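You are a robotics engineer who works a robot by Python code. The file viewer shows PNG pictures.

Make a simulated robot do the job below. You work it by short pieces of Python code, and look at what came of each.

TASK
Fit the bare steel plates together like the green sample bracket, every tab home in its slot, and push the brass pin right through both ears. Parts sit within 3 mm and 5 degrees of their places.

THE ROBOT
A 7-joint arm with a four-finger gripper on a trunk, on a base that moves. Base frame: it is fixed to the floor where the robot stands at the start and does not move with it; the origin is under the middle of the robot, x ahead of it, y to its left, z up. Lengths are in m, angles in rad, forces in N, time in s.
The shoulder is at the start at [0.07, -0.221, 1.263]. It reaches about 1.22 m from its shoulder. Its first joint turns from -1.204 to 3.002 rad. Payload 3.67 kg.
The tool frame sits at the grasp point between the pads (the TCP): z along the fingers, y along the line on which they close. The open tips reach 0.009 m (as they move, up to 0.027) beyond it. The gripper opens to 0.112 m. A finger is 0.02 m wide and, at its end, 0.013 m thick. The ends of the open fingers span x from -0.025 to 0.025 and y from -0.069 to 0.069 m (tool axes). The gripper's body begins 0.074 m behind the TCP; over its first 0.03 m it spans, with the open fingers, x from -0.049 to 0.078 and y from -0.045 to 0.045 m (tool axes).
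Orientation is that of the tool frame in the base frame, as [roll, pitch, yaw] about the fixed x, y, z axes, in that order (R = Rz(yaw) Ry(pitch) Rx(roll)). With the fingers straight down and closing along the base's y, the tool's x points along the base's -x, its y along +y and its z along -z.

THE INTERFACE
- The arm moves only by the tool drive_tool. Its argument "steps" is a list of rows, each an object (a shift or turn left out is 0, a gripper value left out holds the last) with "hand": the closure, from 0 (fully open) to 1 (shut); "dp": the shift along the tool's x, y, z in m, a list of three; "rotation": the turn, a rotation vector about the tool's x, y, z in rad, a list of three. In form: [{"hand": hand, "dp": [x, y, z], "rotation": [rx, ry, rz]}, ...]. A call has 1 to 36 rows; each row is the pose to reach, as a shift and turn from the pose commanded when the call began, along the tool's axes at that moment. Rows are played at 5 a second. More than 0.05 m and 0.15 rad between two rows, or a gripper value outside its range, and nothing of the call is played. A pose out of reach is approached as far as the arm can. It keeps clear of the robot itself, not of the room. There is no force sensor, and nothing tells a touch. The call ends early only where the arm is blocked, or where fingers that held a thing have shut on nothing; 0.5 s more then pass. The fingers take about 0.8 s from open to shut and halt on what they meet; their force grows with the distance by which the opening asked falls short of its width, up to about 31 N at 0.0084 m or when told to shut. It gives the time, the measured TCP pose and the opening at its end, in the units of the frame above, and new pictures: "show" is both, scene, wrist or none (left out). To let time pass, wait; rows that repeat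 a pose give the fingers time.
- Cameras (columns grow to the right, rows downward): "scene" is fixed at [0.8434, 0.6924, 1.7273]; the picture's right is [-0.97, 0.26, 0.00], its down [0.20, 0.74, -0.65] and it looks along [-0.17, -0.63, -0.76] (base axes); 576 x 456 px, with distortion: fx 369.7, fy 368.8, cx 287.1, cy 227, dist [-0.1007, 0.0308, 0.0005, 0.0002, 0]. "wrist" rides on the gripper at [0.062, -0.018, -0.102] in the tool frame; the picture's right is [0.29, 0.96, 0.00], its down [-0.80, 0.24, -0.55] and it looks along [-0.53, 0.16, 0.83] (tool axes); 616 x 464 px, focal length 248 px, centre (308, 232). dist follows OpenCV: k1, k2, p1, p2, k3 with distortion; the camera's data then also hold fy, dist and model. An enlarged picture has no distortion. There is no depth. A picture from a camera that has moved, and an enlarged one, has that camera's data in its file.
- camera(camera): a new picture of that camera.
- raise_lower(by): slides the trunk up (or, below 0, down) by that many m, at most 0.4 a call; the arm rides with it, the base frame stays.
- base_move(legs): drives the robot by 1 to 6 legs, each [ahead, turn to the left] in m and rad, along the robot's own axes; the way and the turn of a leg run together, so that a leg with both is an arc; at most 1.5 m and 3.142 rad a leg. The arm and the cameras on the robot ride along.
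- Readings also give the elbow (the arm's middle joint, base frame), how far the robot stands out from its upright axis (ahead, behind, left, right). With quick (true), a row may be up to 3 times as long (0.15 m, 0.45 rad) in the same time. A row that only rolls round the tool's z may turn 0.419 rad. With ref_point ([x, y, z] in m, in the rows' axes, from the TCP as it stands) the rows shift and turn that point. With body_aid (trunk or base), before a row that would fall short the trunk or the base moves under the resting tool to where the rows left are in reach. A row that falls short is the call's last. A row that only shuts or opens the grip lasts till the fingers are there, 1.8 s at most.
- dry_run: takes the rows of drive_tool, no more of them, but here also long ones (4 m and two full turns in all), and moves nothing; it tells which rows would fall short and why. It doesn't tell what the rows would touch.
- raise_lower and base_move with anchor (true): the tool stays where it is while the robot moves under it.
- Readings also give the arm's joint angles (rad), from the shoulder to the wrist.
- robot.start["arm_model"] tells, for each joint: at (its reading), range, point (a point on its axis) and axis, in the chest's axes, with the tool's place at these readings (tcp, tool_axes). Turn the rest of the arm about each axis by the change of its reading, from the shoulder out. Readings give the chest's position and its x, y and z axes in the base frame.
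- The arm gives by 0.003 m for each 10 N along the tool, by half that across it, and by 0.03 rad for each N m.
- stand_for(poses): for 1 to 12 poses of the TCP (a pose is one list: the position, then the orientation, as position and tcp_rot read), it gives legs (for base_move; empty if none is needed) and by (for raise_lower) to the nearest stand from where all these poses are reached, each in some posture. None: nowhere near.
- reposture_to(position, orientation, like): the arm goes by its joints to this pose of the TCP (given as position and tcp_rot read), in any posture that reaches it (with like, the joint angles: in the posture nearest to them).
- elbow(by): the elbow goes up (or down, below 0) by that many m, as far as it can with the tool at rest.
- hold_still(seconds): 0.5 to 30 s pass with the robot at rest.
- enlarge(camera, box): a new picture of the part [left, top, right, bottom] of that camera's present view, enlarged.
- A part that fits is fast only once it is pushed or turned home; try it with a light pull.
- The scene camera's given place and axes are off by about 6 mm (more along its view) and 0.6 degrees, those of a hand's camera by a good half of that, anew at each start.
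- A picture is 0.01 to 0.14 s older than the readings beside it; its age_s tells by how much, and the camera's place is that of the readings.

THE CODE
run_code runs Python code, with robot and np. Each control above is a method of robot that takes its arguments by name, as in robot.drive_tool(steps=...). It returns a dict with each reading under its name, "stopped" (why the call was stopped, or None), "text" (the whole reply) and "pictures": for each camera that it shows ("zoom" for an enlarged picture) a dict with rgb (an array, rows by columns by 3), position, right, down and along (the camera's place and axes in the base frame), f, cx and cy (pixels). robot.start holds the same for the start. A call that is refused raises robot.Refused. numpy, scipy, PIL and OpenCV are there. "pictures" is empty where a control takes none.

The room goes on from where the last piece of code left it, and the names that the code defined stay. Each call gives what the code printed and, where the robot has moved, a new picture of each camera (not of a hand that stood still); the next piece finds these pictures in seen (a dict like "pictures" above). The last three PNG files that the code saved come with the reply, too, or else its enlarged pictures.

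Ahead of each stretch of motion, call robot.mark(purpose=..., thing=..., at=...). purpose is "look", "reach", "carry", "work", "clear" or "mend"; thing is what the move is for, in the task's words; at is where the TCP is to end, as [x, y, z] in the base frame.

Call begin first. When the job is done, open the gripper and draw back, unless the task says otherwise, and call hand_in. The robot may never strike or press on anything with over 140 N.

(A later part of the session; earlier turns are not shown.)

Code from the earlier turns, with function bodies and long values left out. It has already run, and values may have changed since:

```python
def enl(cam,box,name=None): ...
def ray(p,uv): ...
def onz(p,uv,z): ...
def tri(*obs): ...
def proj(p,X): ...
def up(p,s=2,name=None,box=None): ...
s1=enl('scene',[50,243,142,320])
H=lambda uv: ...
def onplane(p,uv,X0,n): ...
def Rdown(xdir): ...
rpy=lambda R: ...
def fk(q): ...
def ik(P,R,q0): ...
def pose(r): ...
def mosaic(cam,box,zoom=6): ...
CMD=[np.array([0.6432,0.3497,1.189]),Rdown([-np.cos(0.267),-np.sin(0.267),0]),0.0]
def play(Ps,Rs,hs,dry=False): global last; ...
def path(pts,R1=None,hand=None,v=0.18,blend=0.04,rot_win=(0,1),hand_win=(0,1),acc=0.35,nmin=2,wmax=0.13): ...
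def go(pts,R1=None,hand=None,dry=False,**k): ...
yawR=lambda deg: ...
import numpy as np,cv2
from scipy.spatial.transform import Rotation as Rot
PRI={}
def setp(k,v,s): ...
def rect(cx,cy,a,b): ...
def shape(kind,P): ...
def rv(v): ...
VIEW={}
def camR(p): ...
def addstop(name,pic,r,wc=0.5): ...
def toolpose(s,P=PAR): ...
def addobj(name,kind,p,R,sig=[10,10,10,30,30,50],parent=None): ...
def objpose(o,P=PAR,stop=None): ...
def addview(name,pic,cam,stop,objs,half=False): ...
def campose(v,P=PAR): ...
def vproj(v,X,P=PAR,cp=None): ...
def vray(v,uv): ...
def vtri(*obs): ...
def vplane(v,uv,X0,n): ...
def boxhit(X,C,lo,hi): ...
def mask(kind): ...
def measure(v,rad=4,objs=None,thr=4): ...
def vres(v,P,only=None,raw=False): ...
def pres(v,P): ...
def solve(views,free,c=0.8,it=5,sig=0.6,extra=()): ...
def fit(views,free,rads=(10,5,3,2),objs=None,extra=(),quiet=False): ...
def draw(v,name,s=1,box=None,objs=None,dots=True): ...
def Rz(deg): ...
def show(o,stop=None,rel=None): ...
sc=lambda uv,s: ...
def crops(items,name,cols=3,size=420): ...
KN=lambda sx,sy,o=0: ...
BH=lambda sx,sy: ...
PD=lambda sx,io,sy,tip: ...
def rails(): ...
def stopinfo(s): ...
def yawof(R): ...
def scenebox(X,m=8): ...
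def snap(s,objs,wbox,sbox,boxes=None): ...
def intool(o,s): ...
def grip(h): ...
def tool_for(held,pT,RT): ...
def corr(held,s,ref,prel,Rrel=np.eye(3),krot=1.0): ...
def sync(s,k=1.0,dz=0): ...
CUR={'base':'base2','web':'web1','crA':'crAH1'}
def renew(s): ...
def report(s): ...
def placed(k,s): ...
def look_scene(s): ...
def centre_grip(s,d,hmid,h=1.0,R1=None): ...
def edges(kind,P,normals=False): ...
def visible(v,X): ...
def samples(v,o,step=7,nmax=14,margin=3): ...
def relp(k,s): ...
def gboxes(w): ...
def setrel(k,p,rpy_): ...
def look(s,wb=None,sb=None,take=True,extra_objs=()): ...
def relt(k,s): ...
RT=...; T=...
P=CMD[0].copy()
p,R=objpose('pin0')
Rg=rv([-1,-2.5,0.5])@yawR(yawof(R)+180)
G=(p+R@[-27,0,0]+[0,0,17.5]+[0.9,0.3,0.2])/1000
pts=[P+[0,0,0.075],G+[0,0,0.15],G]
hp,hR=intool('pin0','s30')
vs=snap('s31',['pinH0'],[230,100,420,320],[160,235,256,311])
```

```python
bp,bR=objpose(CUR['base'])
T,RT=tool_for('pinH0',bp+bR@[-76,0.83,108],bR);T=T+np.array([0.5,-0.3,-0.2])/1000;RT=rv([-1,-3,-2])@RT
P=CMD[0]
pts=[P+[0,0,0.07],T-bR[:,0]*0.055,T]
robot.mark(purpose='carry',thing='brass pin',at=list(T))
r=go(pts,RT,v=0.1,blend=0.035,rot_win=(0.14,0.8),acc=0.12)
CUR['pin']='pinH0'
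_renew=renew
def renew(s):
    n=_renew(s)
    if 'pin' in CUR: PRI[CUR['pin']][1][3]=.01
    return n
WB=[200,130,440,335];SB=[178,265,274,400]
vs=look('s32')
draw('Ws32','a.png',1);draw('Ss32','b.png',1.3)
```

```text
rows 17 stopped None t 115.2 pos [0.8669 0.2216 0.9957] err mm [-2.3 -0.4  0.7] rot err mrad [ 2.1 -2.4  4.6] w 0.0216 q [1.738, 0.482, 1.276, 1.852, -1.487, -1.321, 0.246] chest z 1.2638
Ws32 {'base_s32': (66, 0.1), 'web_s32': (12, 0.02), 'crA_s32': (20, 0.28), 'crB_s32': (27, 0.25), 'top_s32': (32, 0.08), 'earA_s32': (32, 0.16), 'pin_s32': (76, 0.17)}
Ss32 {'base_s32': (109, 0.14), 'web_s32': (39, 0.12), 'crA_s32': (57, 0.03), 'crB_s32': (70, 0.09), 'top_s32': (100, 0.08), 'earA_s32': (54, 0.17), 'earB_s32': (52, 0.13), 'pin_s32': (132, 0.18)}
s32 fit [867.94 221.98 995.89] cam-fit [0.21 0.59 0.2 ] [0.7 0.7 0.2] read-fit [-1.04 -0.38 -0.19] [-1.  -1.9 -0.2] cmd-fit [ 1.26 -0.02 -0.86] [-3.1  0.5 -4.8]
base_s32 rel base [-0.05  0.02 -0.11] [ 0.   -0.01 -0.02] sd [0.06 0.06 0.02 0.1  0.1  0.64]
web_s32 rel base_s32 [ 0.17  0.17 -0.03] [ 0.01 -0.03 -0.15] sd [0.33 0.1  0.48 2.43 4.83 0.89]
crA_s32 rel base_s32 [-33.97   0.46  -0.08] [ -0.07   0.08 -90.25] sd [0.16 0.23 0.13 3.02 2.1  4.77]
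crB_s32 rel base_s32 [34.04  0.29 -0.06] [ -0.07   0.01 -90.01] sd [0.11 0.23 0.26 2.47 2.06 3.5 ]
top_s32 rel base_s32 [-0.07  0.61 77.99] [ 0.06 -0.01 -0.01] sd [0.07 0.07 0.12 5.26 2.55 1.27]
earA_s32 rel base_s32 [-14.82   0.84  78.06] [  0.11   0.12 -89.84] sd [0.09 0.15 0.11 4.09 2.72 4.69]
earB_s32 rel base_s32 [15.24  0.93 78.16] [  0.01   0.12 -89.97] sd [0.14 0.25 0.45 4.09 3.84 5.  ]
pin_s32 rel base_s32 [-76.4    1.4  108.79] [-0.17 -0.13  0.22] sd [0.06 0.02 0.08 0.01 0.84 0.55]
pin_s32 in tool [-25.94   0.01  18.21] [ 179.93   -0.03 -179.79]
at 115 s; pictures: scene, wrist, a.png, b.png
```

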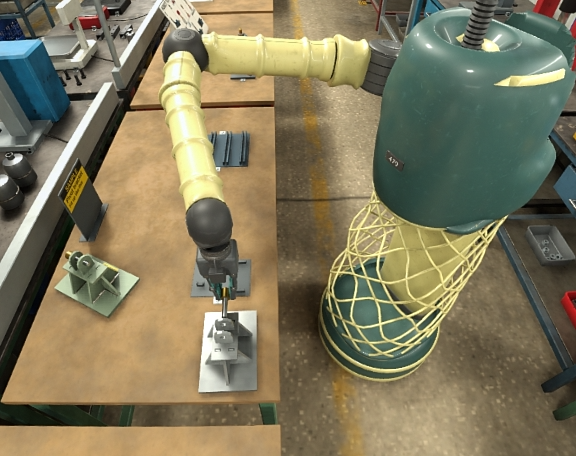

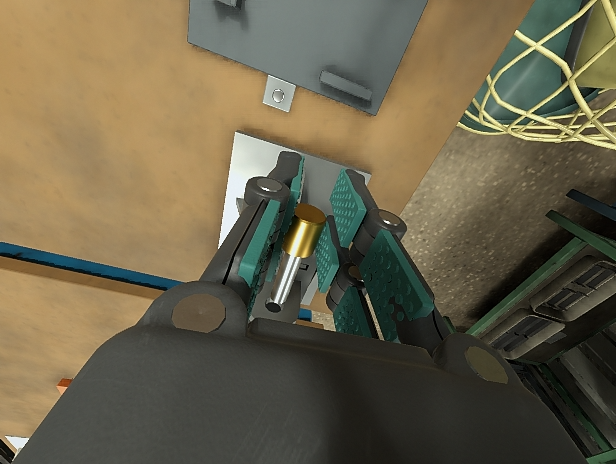

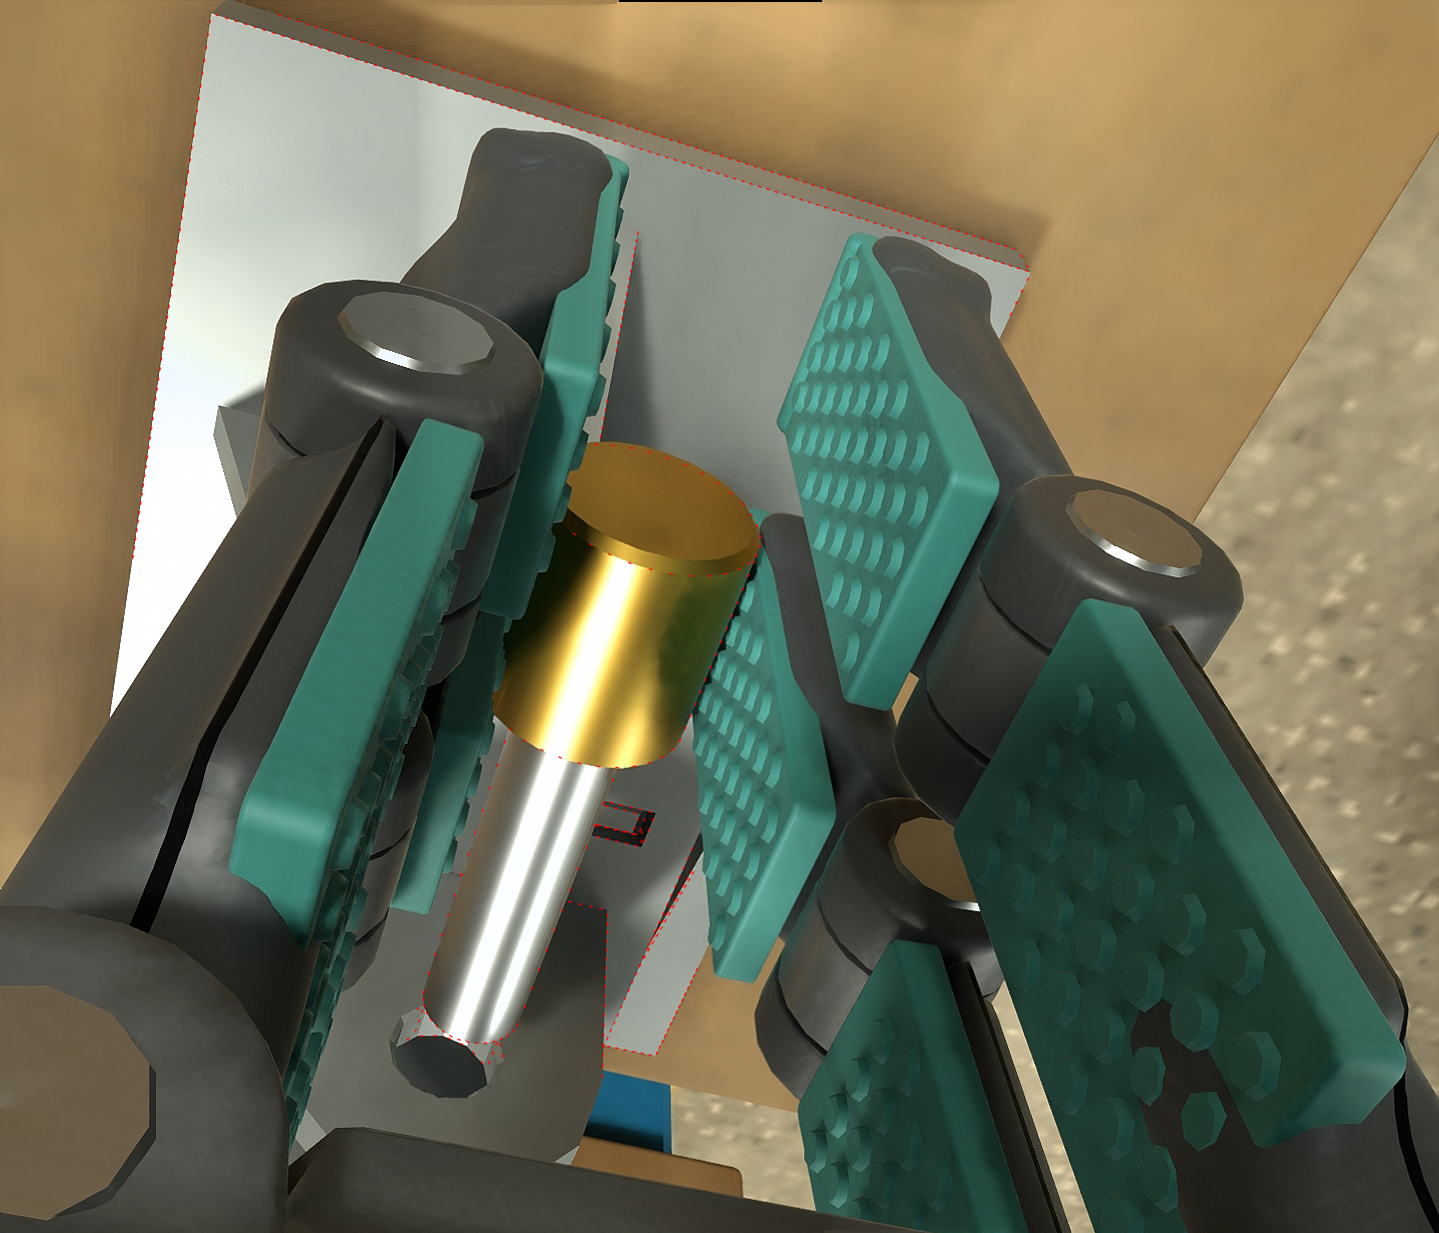

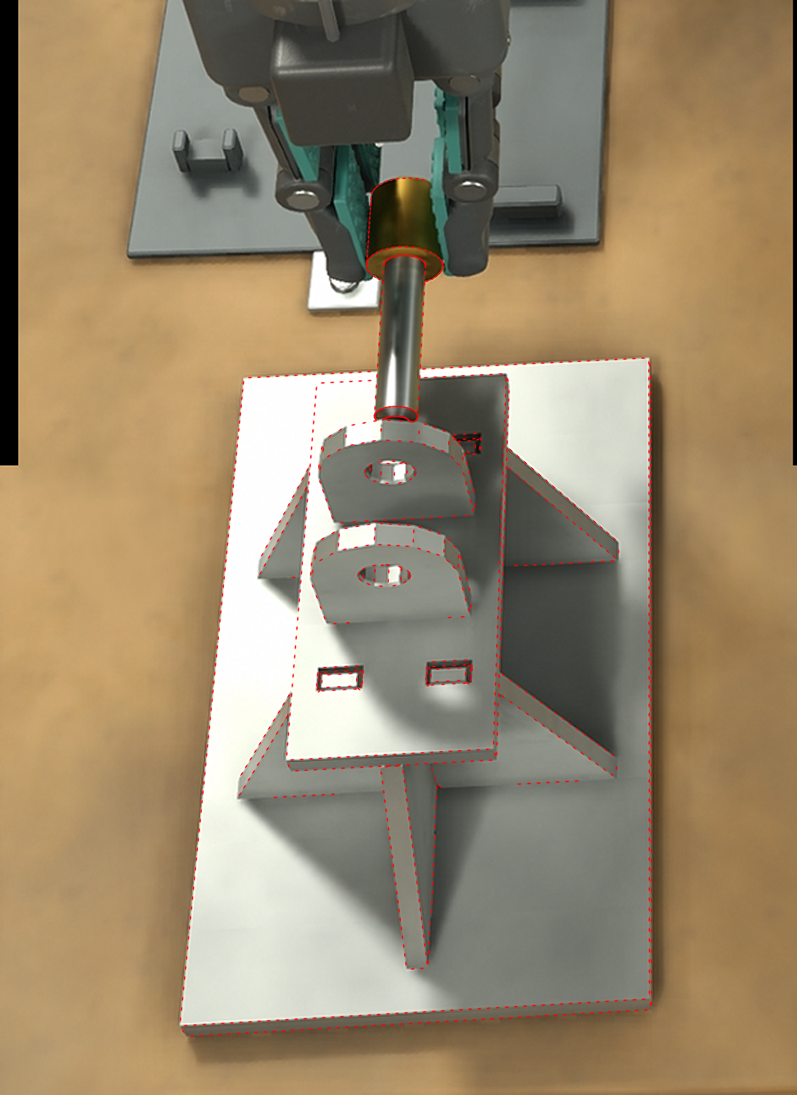

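```python
def pin_corr(s,p,k):
    _,R=relp('pin',s);roll=Rot.from_matrix(R).as_euler('xyz')[0]
    return corr(CUR['pin'],s,CUR['base'],p,Rot.from_euler('x',roll).as_matrix(),krot=k)
T,RT=pin_corr('s32',[-68.5,0.85,108.1],0.5)
r=go([T],RT,v=0.015,acc=0.04)
WB=[190,100,440,335]
vs=look('s33')
p,R=relp('pin','s33');print('tip',p+R@[50,0,0])
draw('Ws33','a.png',1,(300,600,1000,1400))
```

```text
move mm [ 2.19  7.62 -0.66] turn mrad [-1.1  0.2 -1.9]
rows 5 stopped None t 116.6 pos [0.8711 0.23   0.9944] err mm [-0.3  0.4  0. ] rot err mrad [ 4.1  1.4 -4.5] w 0.0216 q [1.73, 0.468, 1.285, 1.834, -1.489, -1.328, 0.251] chest z 1.2633
Ws33 {'base_s33': (66, 0.09), 'web_s33': (14, 0.04), 'crA_s33': (27, 0.38), 'crB_s33': (14, 0.89), 'top_s33': (36, 0.07), 'earA_s33': (36, 0.37), 'pin_s33': (72, 0.19)}
Ss33 {'base_s33': (109, 0.15), 'web_s33': (39, 0.11), 'crA_s33': (54, 0.06), 'crB_s33': (68, 0.09), 'top_s33': (100, 0.09), 'earA_s33': (51, 0.15), 'earB_s33': (53, 0.13), 'pin_s33': (91, 0.15)}
s33 fit [870.42 229.73 994.14] cam-fit [ 0.38 -1.15  0.27] [0.2 0.2 1.9] read-fit [0.68 0.27 0.26] [ 0.6  0.5 -2.2] cmd-fit [ 0.98 -0.15  0.22] [-3.5 -0.9  2.3]
base_s33 rel base [-0.06  0.05 -0.11] [ 0.   -0.01 -0.03] sd [0.06 0.06 0.02 0.1  0.1  0.65]
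web_s33 rel base_s33 [ 0.1   0.14 -0.12] [ 0.01  0.01 -0.17] sd [0.29 0.1  0.44 2.29 4.77 0.86]
crA_s33 rel base_s33 [-34.05   0.41  -0.15] [ -0.17   0.05 -90.25] sd [0.2  0.25 0.13 3.47 2.71 6.19]
crB_s33 rel base_s33 [34.01  0.3  -0.09] [ -0.09   0.   -90.06] sd [0.12 0.23 0.26 2.49 2.28 3.67]
top_s33 rel base_s33 [-0.05  0.59 77.99] [ 0.05 -0.03  0.01] sd [0.07 0.07 0.12 5.44 2.51 1.27]
earA_s33 rel base_s33 [-14.98   0.78  77.71] [  0.1    0.23 -89.65] sd [0.1  0.18 0.09 4.43 2.81 4.11]
earB_s33 rel base_s33 [15.29  0.92 78.22] [  0.01   0.13 -89.95] sd [0.14 0.24 0.45 4.03 3.83 5.02]
pin_s33 rel base_s33 [-68.28   0.41 107.01] [-0.09 -0.08 -0.27] sd [0.06 0.02 0.07 0.01 0.91 0.6 ]
pin_s33 in tool [-25.96   0.02  18.22] [ 179.93   -0.02 -179.8 ]
tip [-18.2847   0.1661 107.0798]
at 117 s; pictures: scene, wrist, a.png
```

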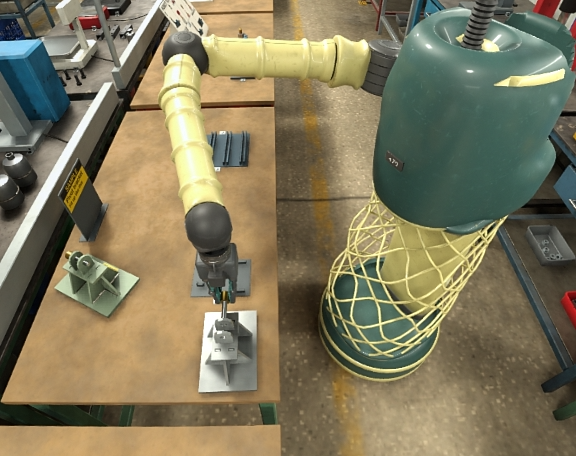

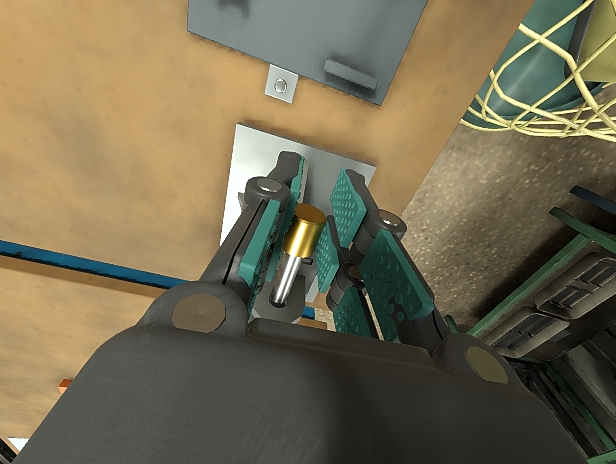

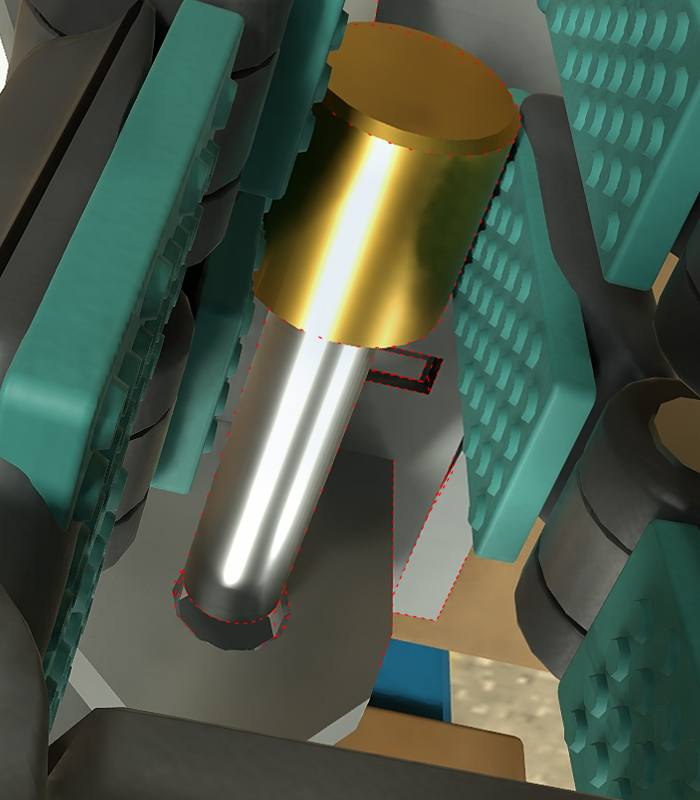

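```python
setrel('earA',[-14.85,0.8,78.05],[0.1,0.1,-90])
T1,RT=pin_corr('s33',[-66.5,0.75,107.8],0.3)
T,RT=pin_corr('s33',[-39.5,0.8,107.8],0.3)
robot.mark(purpose='work',thing='brass pin',at=list(T+bR[:,0]*0.0215))
r=go([T1,T],RT,v=0.018,acc=0.025,blend=0.001,rot_win=(0,0.3))
WB=[170,40,460,335]
vs=look('s34')
p,R=relp('pin','s34');print('tip',p+R@[50,0,0])
draw('Ws34','a.png',.6);draw('Ss34','b.png',1.5,(100,100,560,650))
```

```text
move mm [0.09 1.82 0.8 ] turn mrad [-0.4  0.1  1.4]
move mm [ 5.87 28.19  0.79] turn mrad [-0.4  0.1  1.4]
rows 12 stopped None t 119.4 pos [0.8774 0.2592 0.9957] err mm [0.1 1.4 0.5] rot err mrad [ 4.5  1.3 -5.9] w 0.0216 q [1.721, 0.414, 1.293, 1.775, -1.478, -1.332, 0.246] chest z 1.264
Ws34 {'base_s34': (93, 0.15), 'web_s34': (52, 0.2), 'crA_s34': (24, 0.07), 'top_s34': (25, 0.15), 'earA_s34': (110, 0.2), 'earB_s34': (26, 0.26), 'pin_s34': (68, 0.18)}
Ss34 {'base_s34': (109, 0.16), 'web_s34': (29, 0.11), 'crA_s34': (61, 0.09), 'crB_s34': (79, 0.1), 'top_s34': (91, 0.07), 'earA_s34': (42, 0.11), 'earB_s34': (51, 0.13), 'pin_s34': (87, 0.34)}
s34 fit [876.13 257.94 995.17] cam-fit [-0.13 -0.45 -0.13] [-0.5 -0.8  1.4] read-fit [1.27 1.26 0.53] [ 0.9  1.  -2. ] cmd-fit [ 1.14 -0.17 -0.01] [-3.6 -0.3  3.9]
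base_s34 rel base [-0.03  0.06 -0.11] [ 0.   -0.01 -0.05] sd [0.06 0.05 0.02 0.1  0.1  0.65]
web_s34 rel base_s34 [0.17 0.13 0.03] [-0.02  0.02 -0.12] sd [0.17 0.07 0.45 1.18 4.65 0.85]
crA_s34 rel base_s34 [-33.86   0.32  -0.  ] [ -0.05  -0.03 -90.07] sd [0.05 0.08 0.18 2.9  1.72 1.48]
crB_s34 rel base_s34 [34.06  0.33 -0.02] [ -0.05   0.01 -90.03] sd [0.19 0.22 0.45 1.99 2.52 3.94]
top_s34 rel base_s34 [-0.06  0.6  78.04] [-0.04  0.01  0.03] sd [0.07 0.07 0.11 5.29 2.48 1.36]
earA_s34 rel base_s34 [-14.91   0.71  78.07] [  0.11   0.15 -89.97] sd [0.08 0.13 0.08 2.81 1.75 2.71]
earB_s34 rel base_s34 [15.22  0.92 77.87] [  0.18   0.13 -90.08] sd [0.12 0.2  0.08 4.82 3.8  4.26]
pin_s34 rel base_s34 [-39.57   0.9  108.05] [-0.12 -0.05 -0.23] sd [0.06 0.02 0.07 0.01 0.78 0.61]
pin_s34 in tool [-25.94   0.01  18.21] [ 179.93   -0.04 -179.83]
tip [ 10.4332   0.6916 108.0898]
at 119 s; pictures: scene, wrist, a.png, b.png
```

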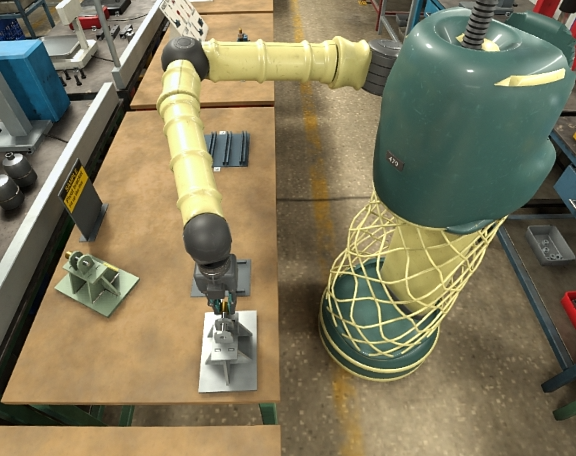

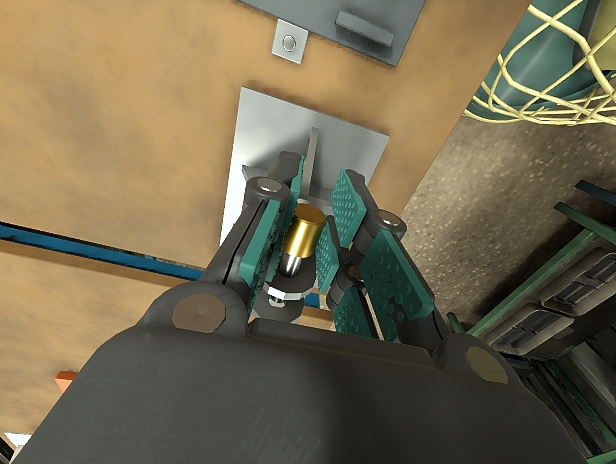

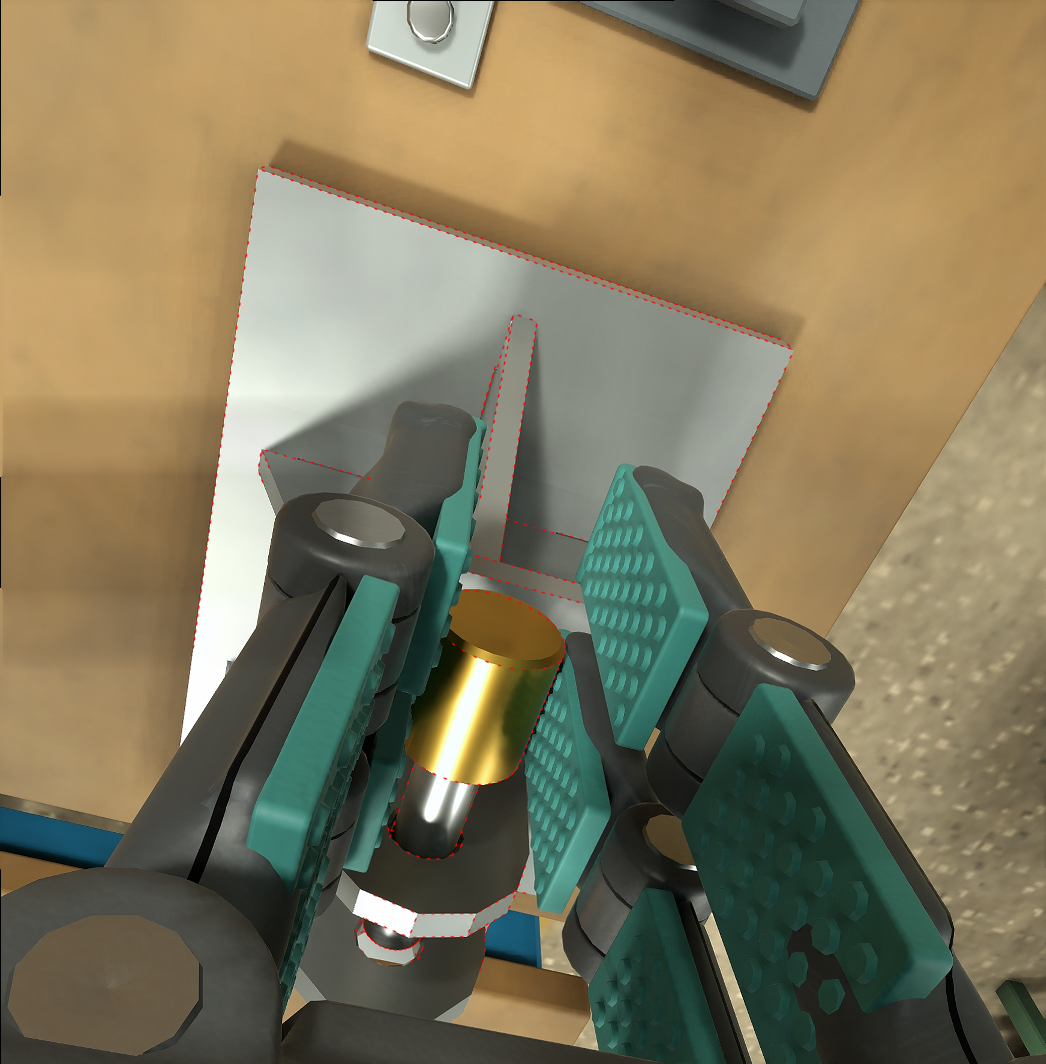

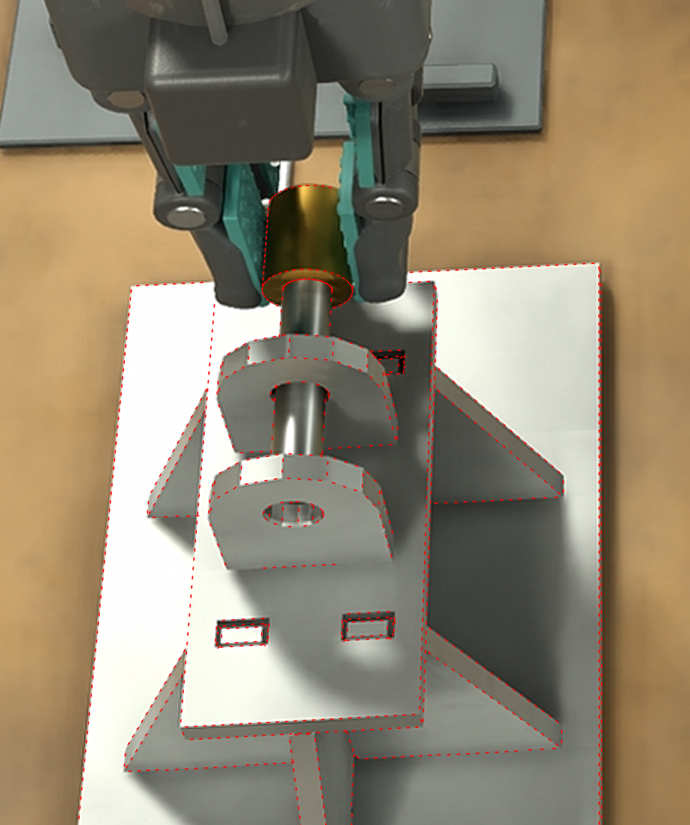

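```python
T,RT=pin_corr('s34',[-17.7,0.85,108.0],0.2)
robot.mark(purpose='work',thing='brass pin',at=list(T))
r=go([T],RT,v=0.016,acc=0.03)
WB=[150,10,470,335]
vs=look('s35')
p,R=relp('pin','s35');print('tip',p+R@[50,0,0])
draw('Ws35','a.png',.6);draw('Ss35','b.png',1.5,(100,100,560,650))
```

```text
move mm [ 4.8  21.34 -0.05] turn mrad [-0.2  0.   0.8]
rows 10 stopped None t 121.8 pos [0.8816 0.2805 0.9951] err mm [-0.5  1.4 -0. ] rot err mrad [2.5 0.8 4.3] w 0.0216 q [1.717, 0.374, 1.299, 1.728, -1.466, -1.335, 0.23] chest z 1.2627
Ws35 {'base_s35': (90, 0.11), 'web_s35': (60, 0.2), 'crA_s35': (76, 0.08), 'top_s35': (63, 0.07), 'earA_s35': (68, 0.19), 'earB_s35': (102, 0.16), 'pin_s35': (43, 0.13)}
Ss35 {'base_s35': (109, 0.18), 'web_s35': (39, 0.1), 'crA_s35': (55, 0.05), 'crB_s35': (85, 0.09), 'top_s35': (80, 0.1), 'earA_s35': (43, 0.13), 'earB_s35': (44, 0.11), 'pin_s35': (80, 0.2)}
s35 fit [881.01 279.44 995.12] cam-fit [-0.42 -0.83 -0.16] [ 0.1  0.5 -0.1] read-fit [ 0.59  1.06 -0.02] [0.7 0.1 0.7] cmd-fit [ 1.05 -0.33 -0.01] [-1.8 -0.7 -3.6]
base_s35 rel base [-0.03  0.06 -0.11] [ 0.   -0.01 -0.03] sd [0.06 0.05 0.02 0.1  0.1  0.64]
web_s35 rel base_s35 [0.15 0.14 0.12] [-0.    0.02 -0.14] sd [0.11 0.06 0.42 1.08 3.98 0.83]
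crA_s35 rel base_s35 [-33.85   0.33   0.03] [ -0.02   0.03 -90.08] sd [0.05 0.07 0.14 1.62 1.01 1.29]
crB_s35 rel base_s35 [34.11  0.3   0.06] [ -0.05   0.03 -90.02] sd [0.15 0.2  0.45 1.69 1.94 2.73]
top_s35 rel base_s35 [-0.06  0.57 78.05] [ 0.09  0.02 -0.01] sd [0.07 0.05 0.11 3.67 3.1  0.71]
earA_s35 rel base_s35 [-14.57   0.74  78.14] [ -0.27   0.1  -90.06] sd [0.1  0.17 0.09 3.5  2.26 2.82]
earB_s35 rel base_s35 [15.23  0.75 78.02] [ -0.08   0.08 -89.99] sd [0.07 0.11 0.08 2.47 1.57 2.38]
pin_s35 rel base_s35 [-17.52   0.98 108.  ] [-0.12 -0.16  0.2 ] sd [0.08 0.03 0.1  0.01 2.31 0.79]
pin_s35 in tool [-25.97   0.    18.15] [ 179.93    0.19 -179.81]
tip [ 32.4815   1.1519 108.1414]
at 122 s; pictures: scene, wrist, a.png, b.png
```

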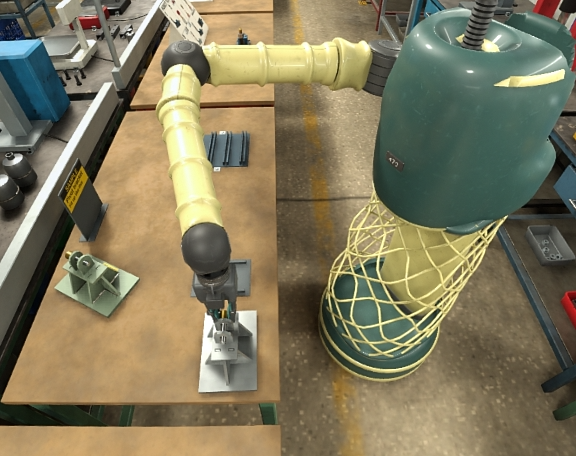

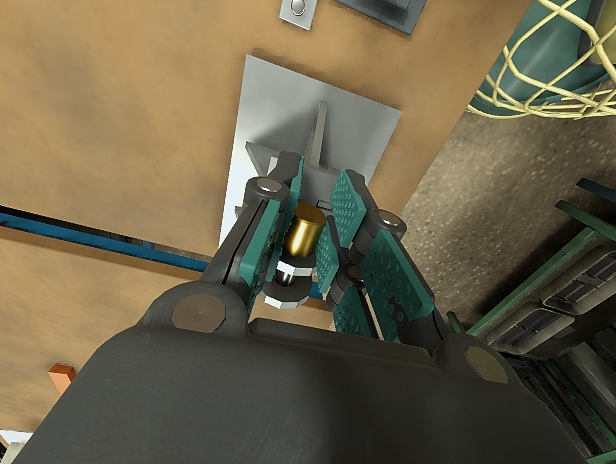

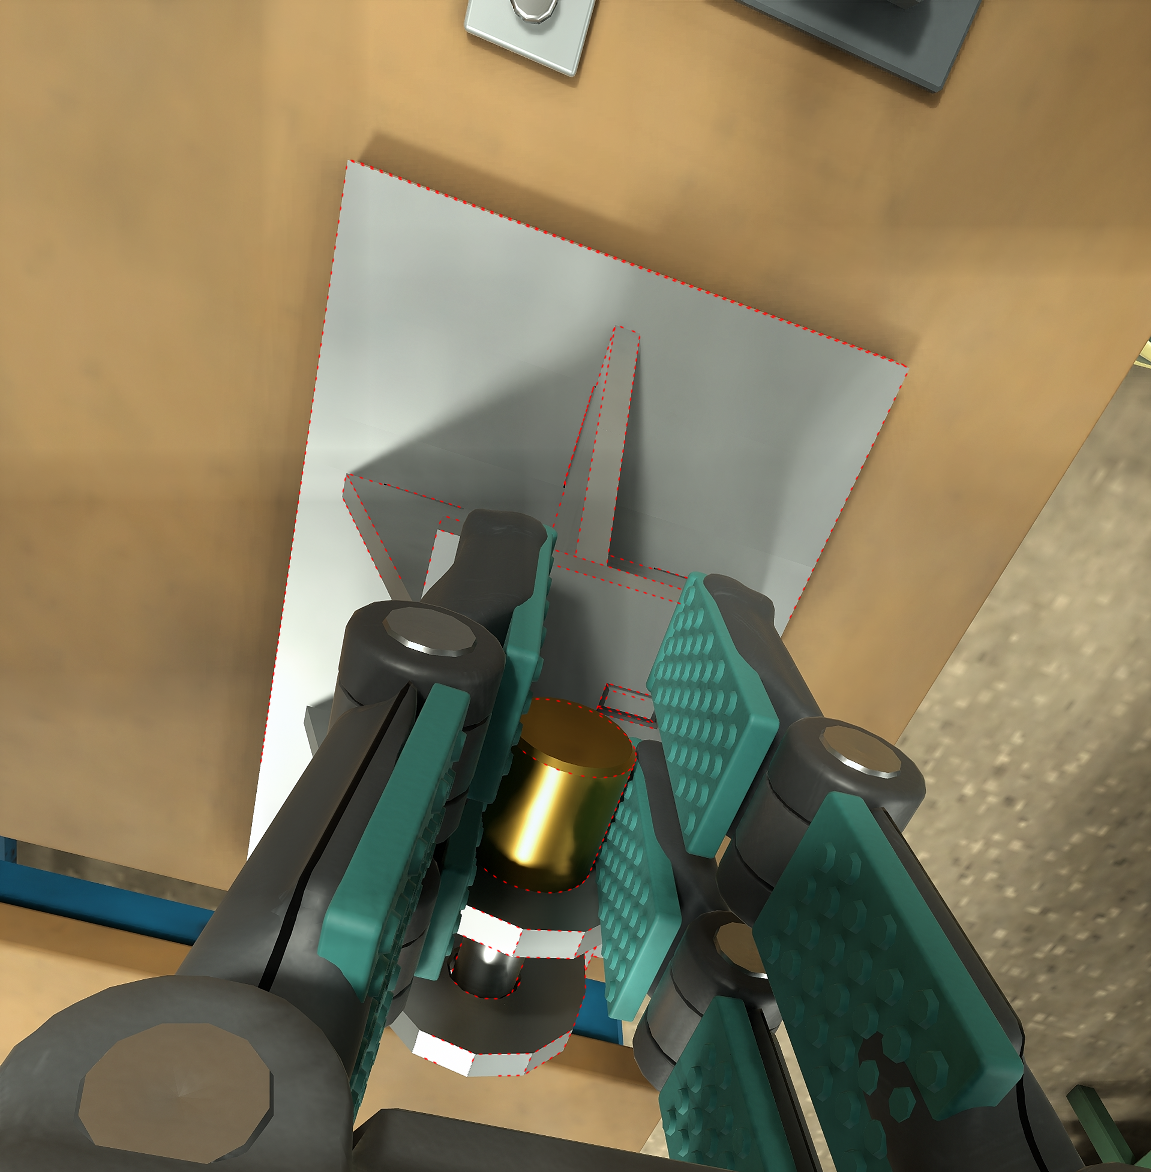

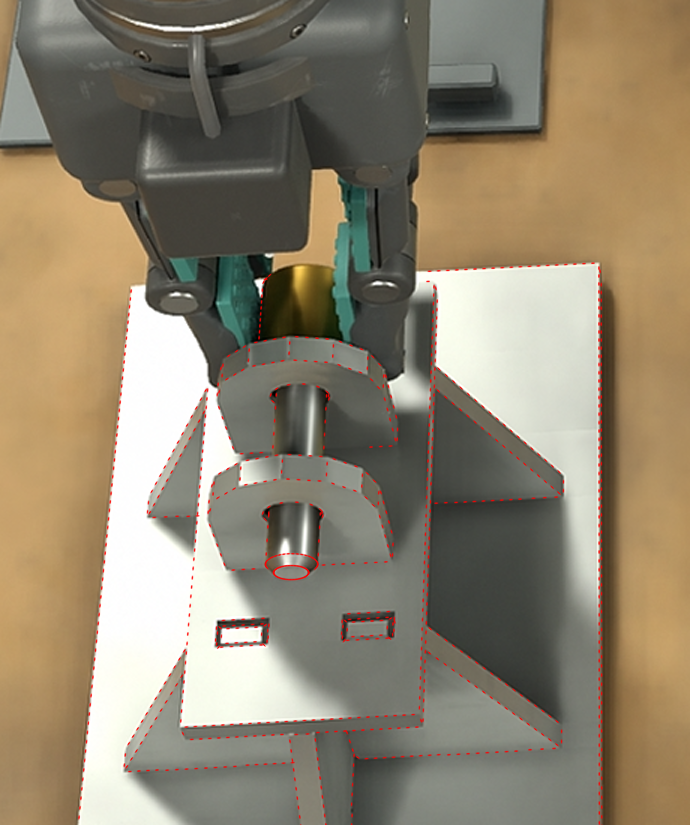

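```python
placed('pin','s35')
P=CMD[0].copy();E=P-bR[:,0]*0.07+[0,0,0.13]
robot.mark(purpose='clear',thing='brass pin',at=list(E))
r=grip(0.55)
r=go([P-bR[:,0]*0.03+[0,0,0.025],E],None,0.0,v=0.12,blend=0.02,hand_win=(0.1,0.9),acc=0.15)
vs=look('s36',wb=[200,90,440,335])
draw('Ws36','a.png',.8,objs=[]);draw('Ss36','b.png',1.5)
m=enl('scene',[50,243,142,320]);print('sample change',np.abs(cv2.blur(m['rgb'].astype(float),(5,5))-cv2.blur(s1['rgb'].astype(float),(5,5))).mean())
```

```text
rows 1 stopped None t 122.9 pos [0.8818 0.2804 0.9949] err mm [-0.3  1.3 -0.2] rot err mrad [2.5 0.8 4.3] w 0.0505 q [1.717, 0.374, 1.297, 1.726, -1.468, -1.335, 0.23] chest z 1.2627
rows 11 stopped None t 125.6 pos [0.8671 0.2109 1.1236] err mm [ 0.1  0.1 -1.5] rot err mrad [-5.2 -1.9  4.3] w 0.1115 q [1.868, 0.515, 1.377, 1.861, -1.339, -1.464, 0.213] chest z 1.2627
Ws36 {'base_s36': (113, 0.24), 'web_s36': (48, 0.37), 'crA_s36': (105, 0.08), 'crB_s36': (65, 0.07), 'top_s36': (109, 0.1), 'earA_s36': (85, 0.15), 'earB_s36': (95, 0.12), 'pin_s36': (97, 0.32)}
Ss36 {'base_s36': (109, 0.17), 'web_s36': (29, 0.13), 'crA_s36': (61, 0.05), 'crB_s36': (83, 0.08), 'top_s36': (84, 0.1), 'earA_s36': (42, 0.12), 'earB_s36': (43, 0.12), 'pin_s36': (104, 0.19)}
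s36 fit [ 866.8   210.98 1124.81] cam-fit [0.61 0.56 0.12] [ 0.1  0.6 -0.5] read-fit [ 0.3  -0.08 -1.21] [-0.6 -0.2  0.1] cmd-fit [ 0.19 -0.23  0.31] [ 4.6  1.6 -4.2]
base_s36 rel base [-0.04  0.04 -0.11] [ 0.   -0.01 -0.02] sd [0.06 0.05 0.02 0.1  0.1  0.65]
web_s36 rel base_s36 [-0.11  0.03  0.03] [-0.11  0.19 -0.15] sd [0.41 0.09 0.48 1.66 5.45 0.98]
crA_s36 rel base_s36 [-33.85   0.38   0.04] [ -0.05   0.03 -90.09] sd [0.06 0.07 0.11 1.17 0.82 1.17]
crB_s36 rel base_s36 [34.09  0.33 -0.01] [ -0.01   0.04 -90.06] sd [0.06 0.09 0.11 1.57 1.02 1.61]
top_s36 rel base_s36 [-0.03  0.59 78.06] [ 0.06  0.02 -0.01] sd [0.06 0.06 0.11 3.08 1.56 0.87]
earA_s36 rel base_s36 [-14.76   0.72  78.09] [  0.06   0.08 -90.06] sd [0.08 0.12 0.11 2.49 1.88 2.49]
earB_s36 rel base_s36 [15.2   0.76 78.04] [ -0.02   0.06 -90.03] sd [0.08 0.13 0.11 2.84 1.86 2.68]
pin_s36 rel base_s36 [-17.88   0.7  107.58] [-0.12  0.09  0.18] sd [0.07 0.06 0.12 0.01 1.48 1.07]
sample change 1.1817916870615108
at 126 s; pictures: scene, wrist, a.png, b.png
```

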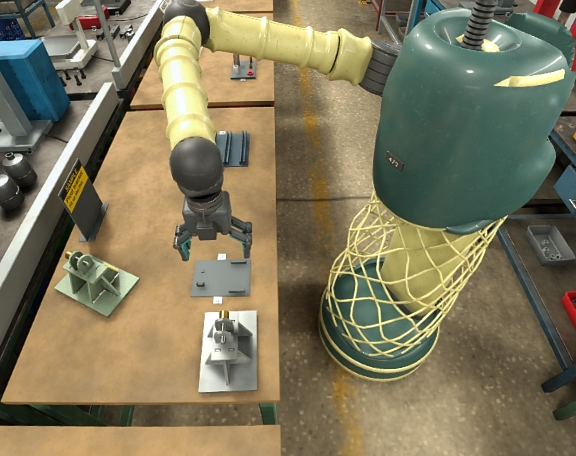

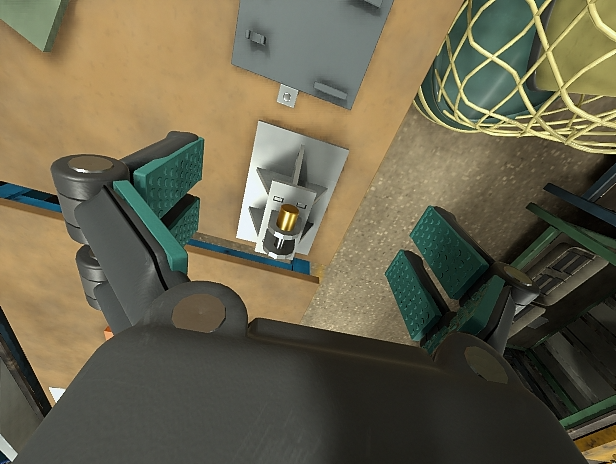

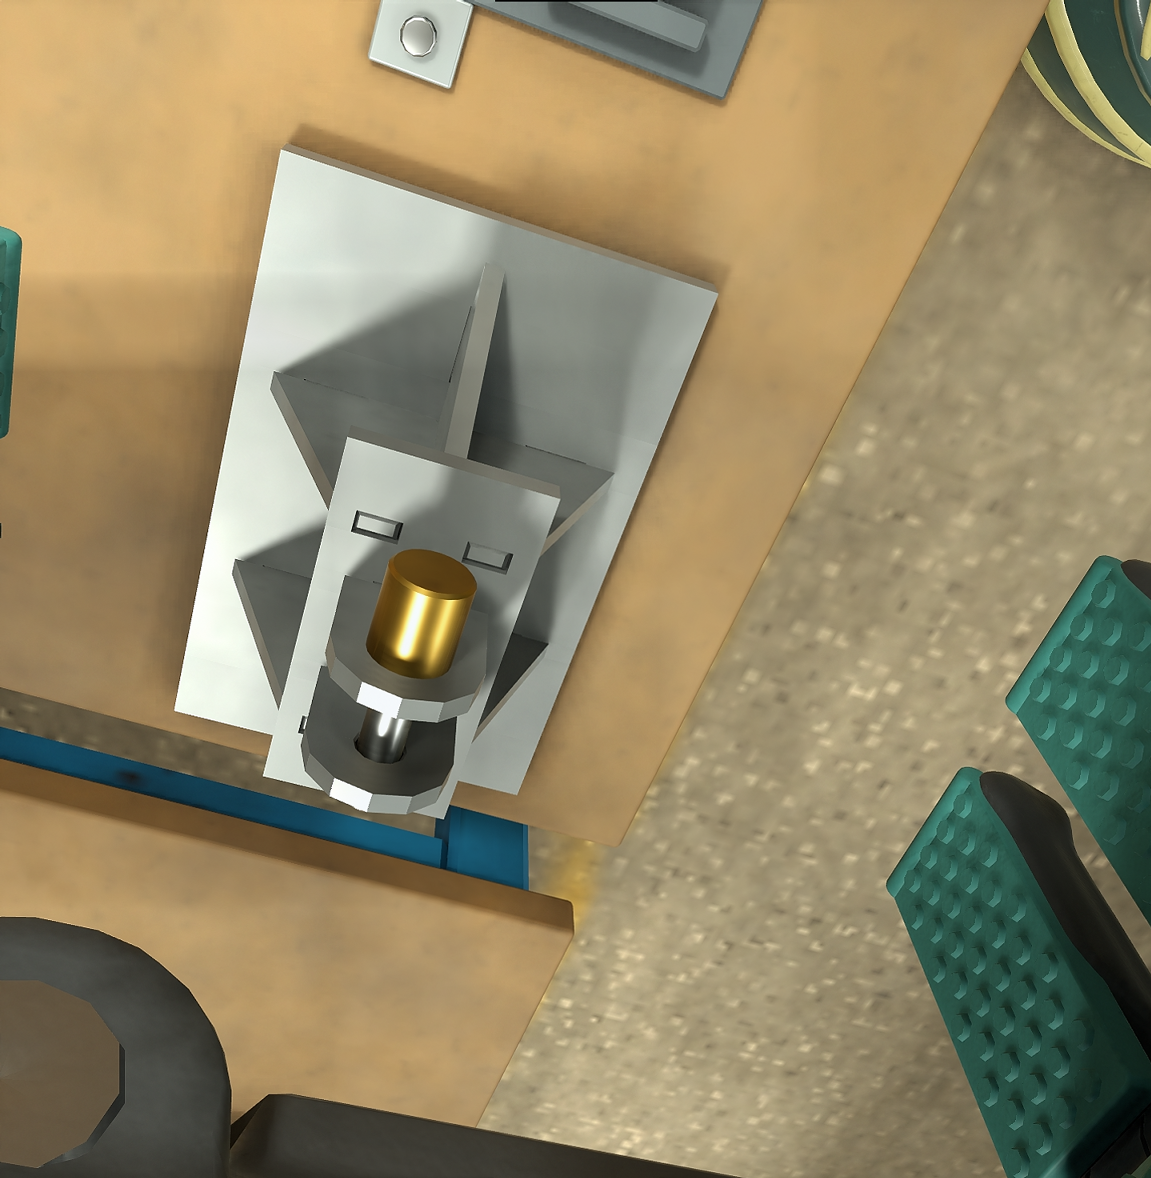

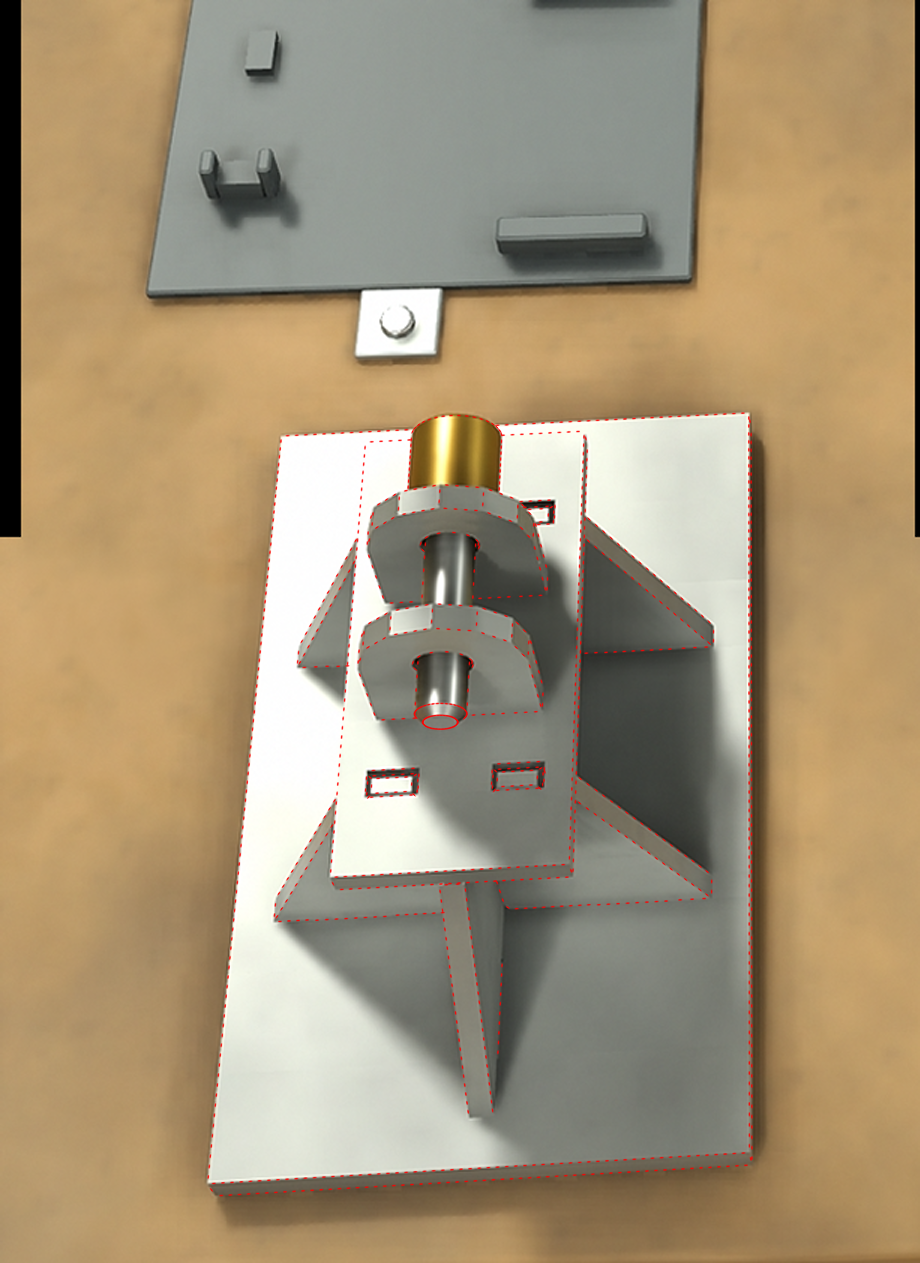

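Request:
hand_in()

```text
Handed in.
```

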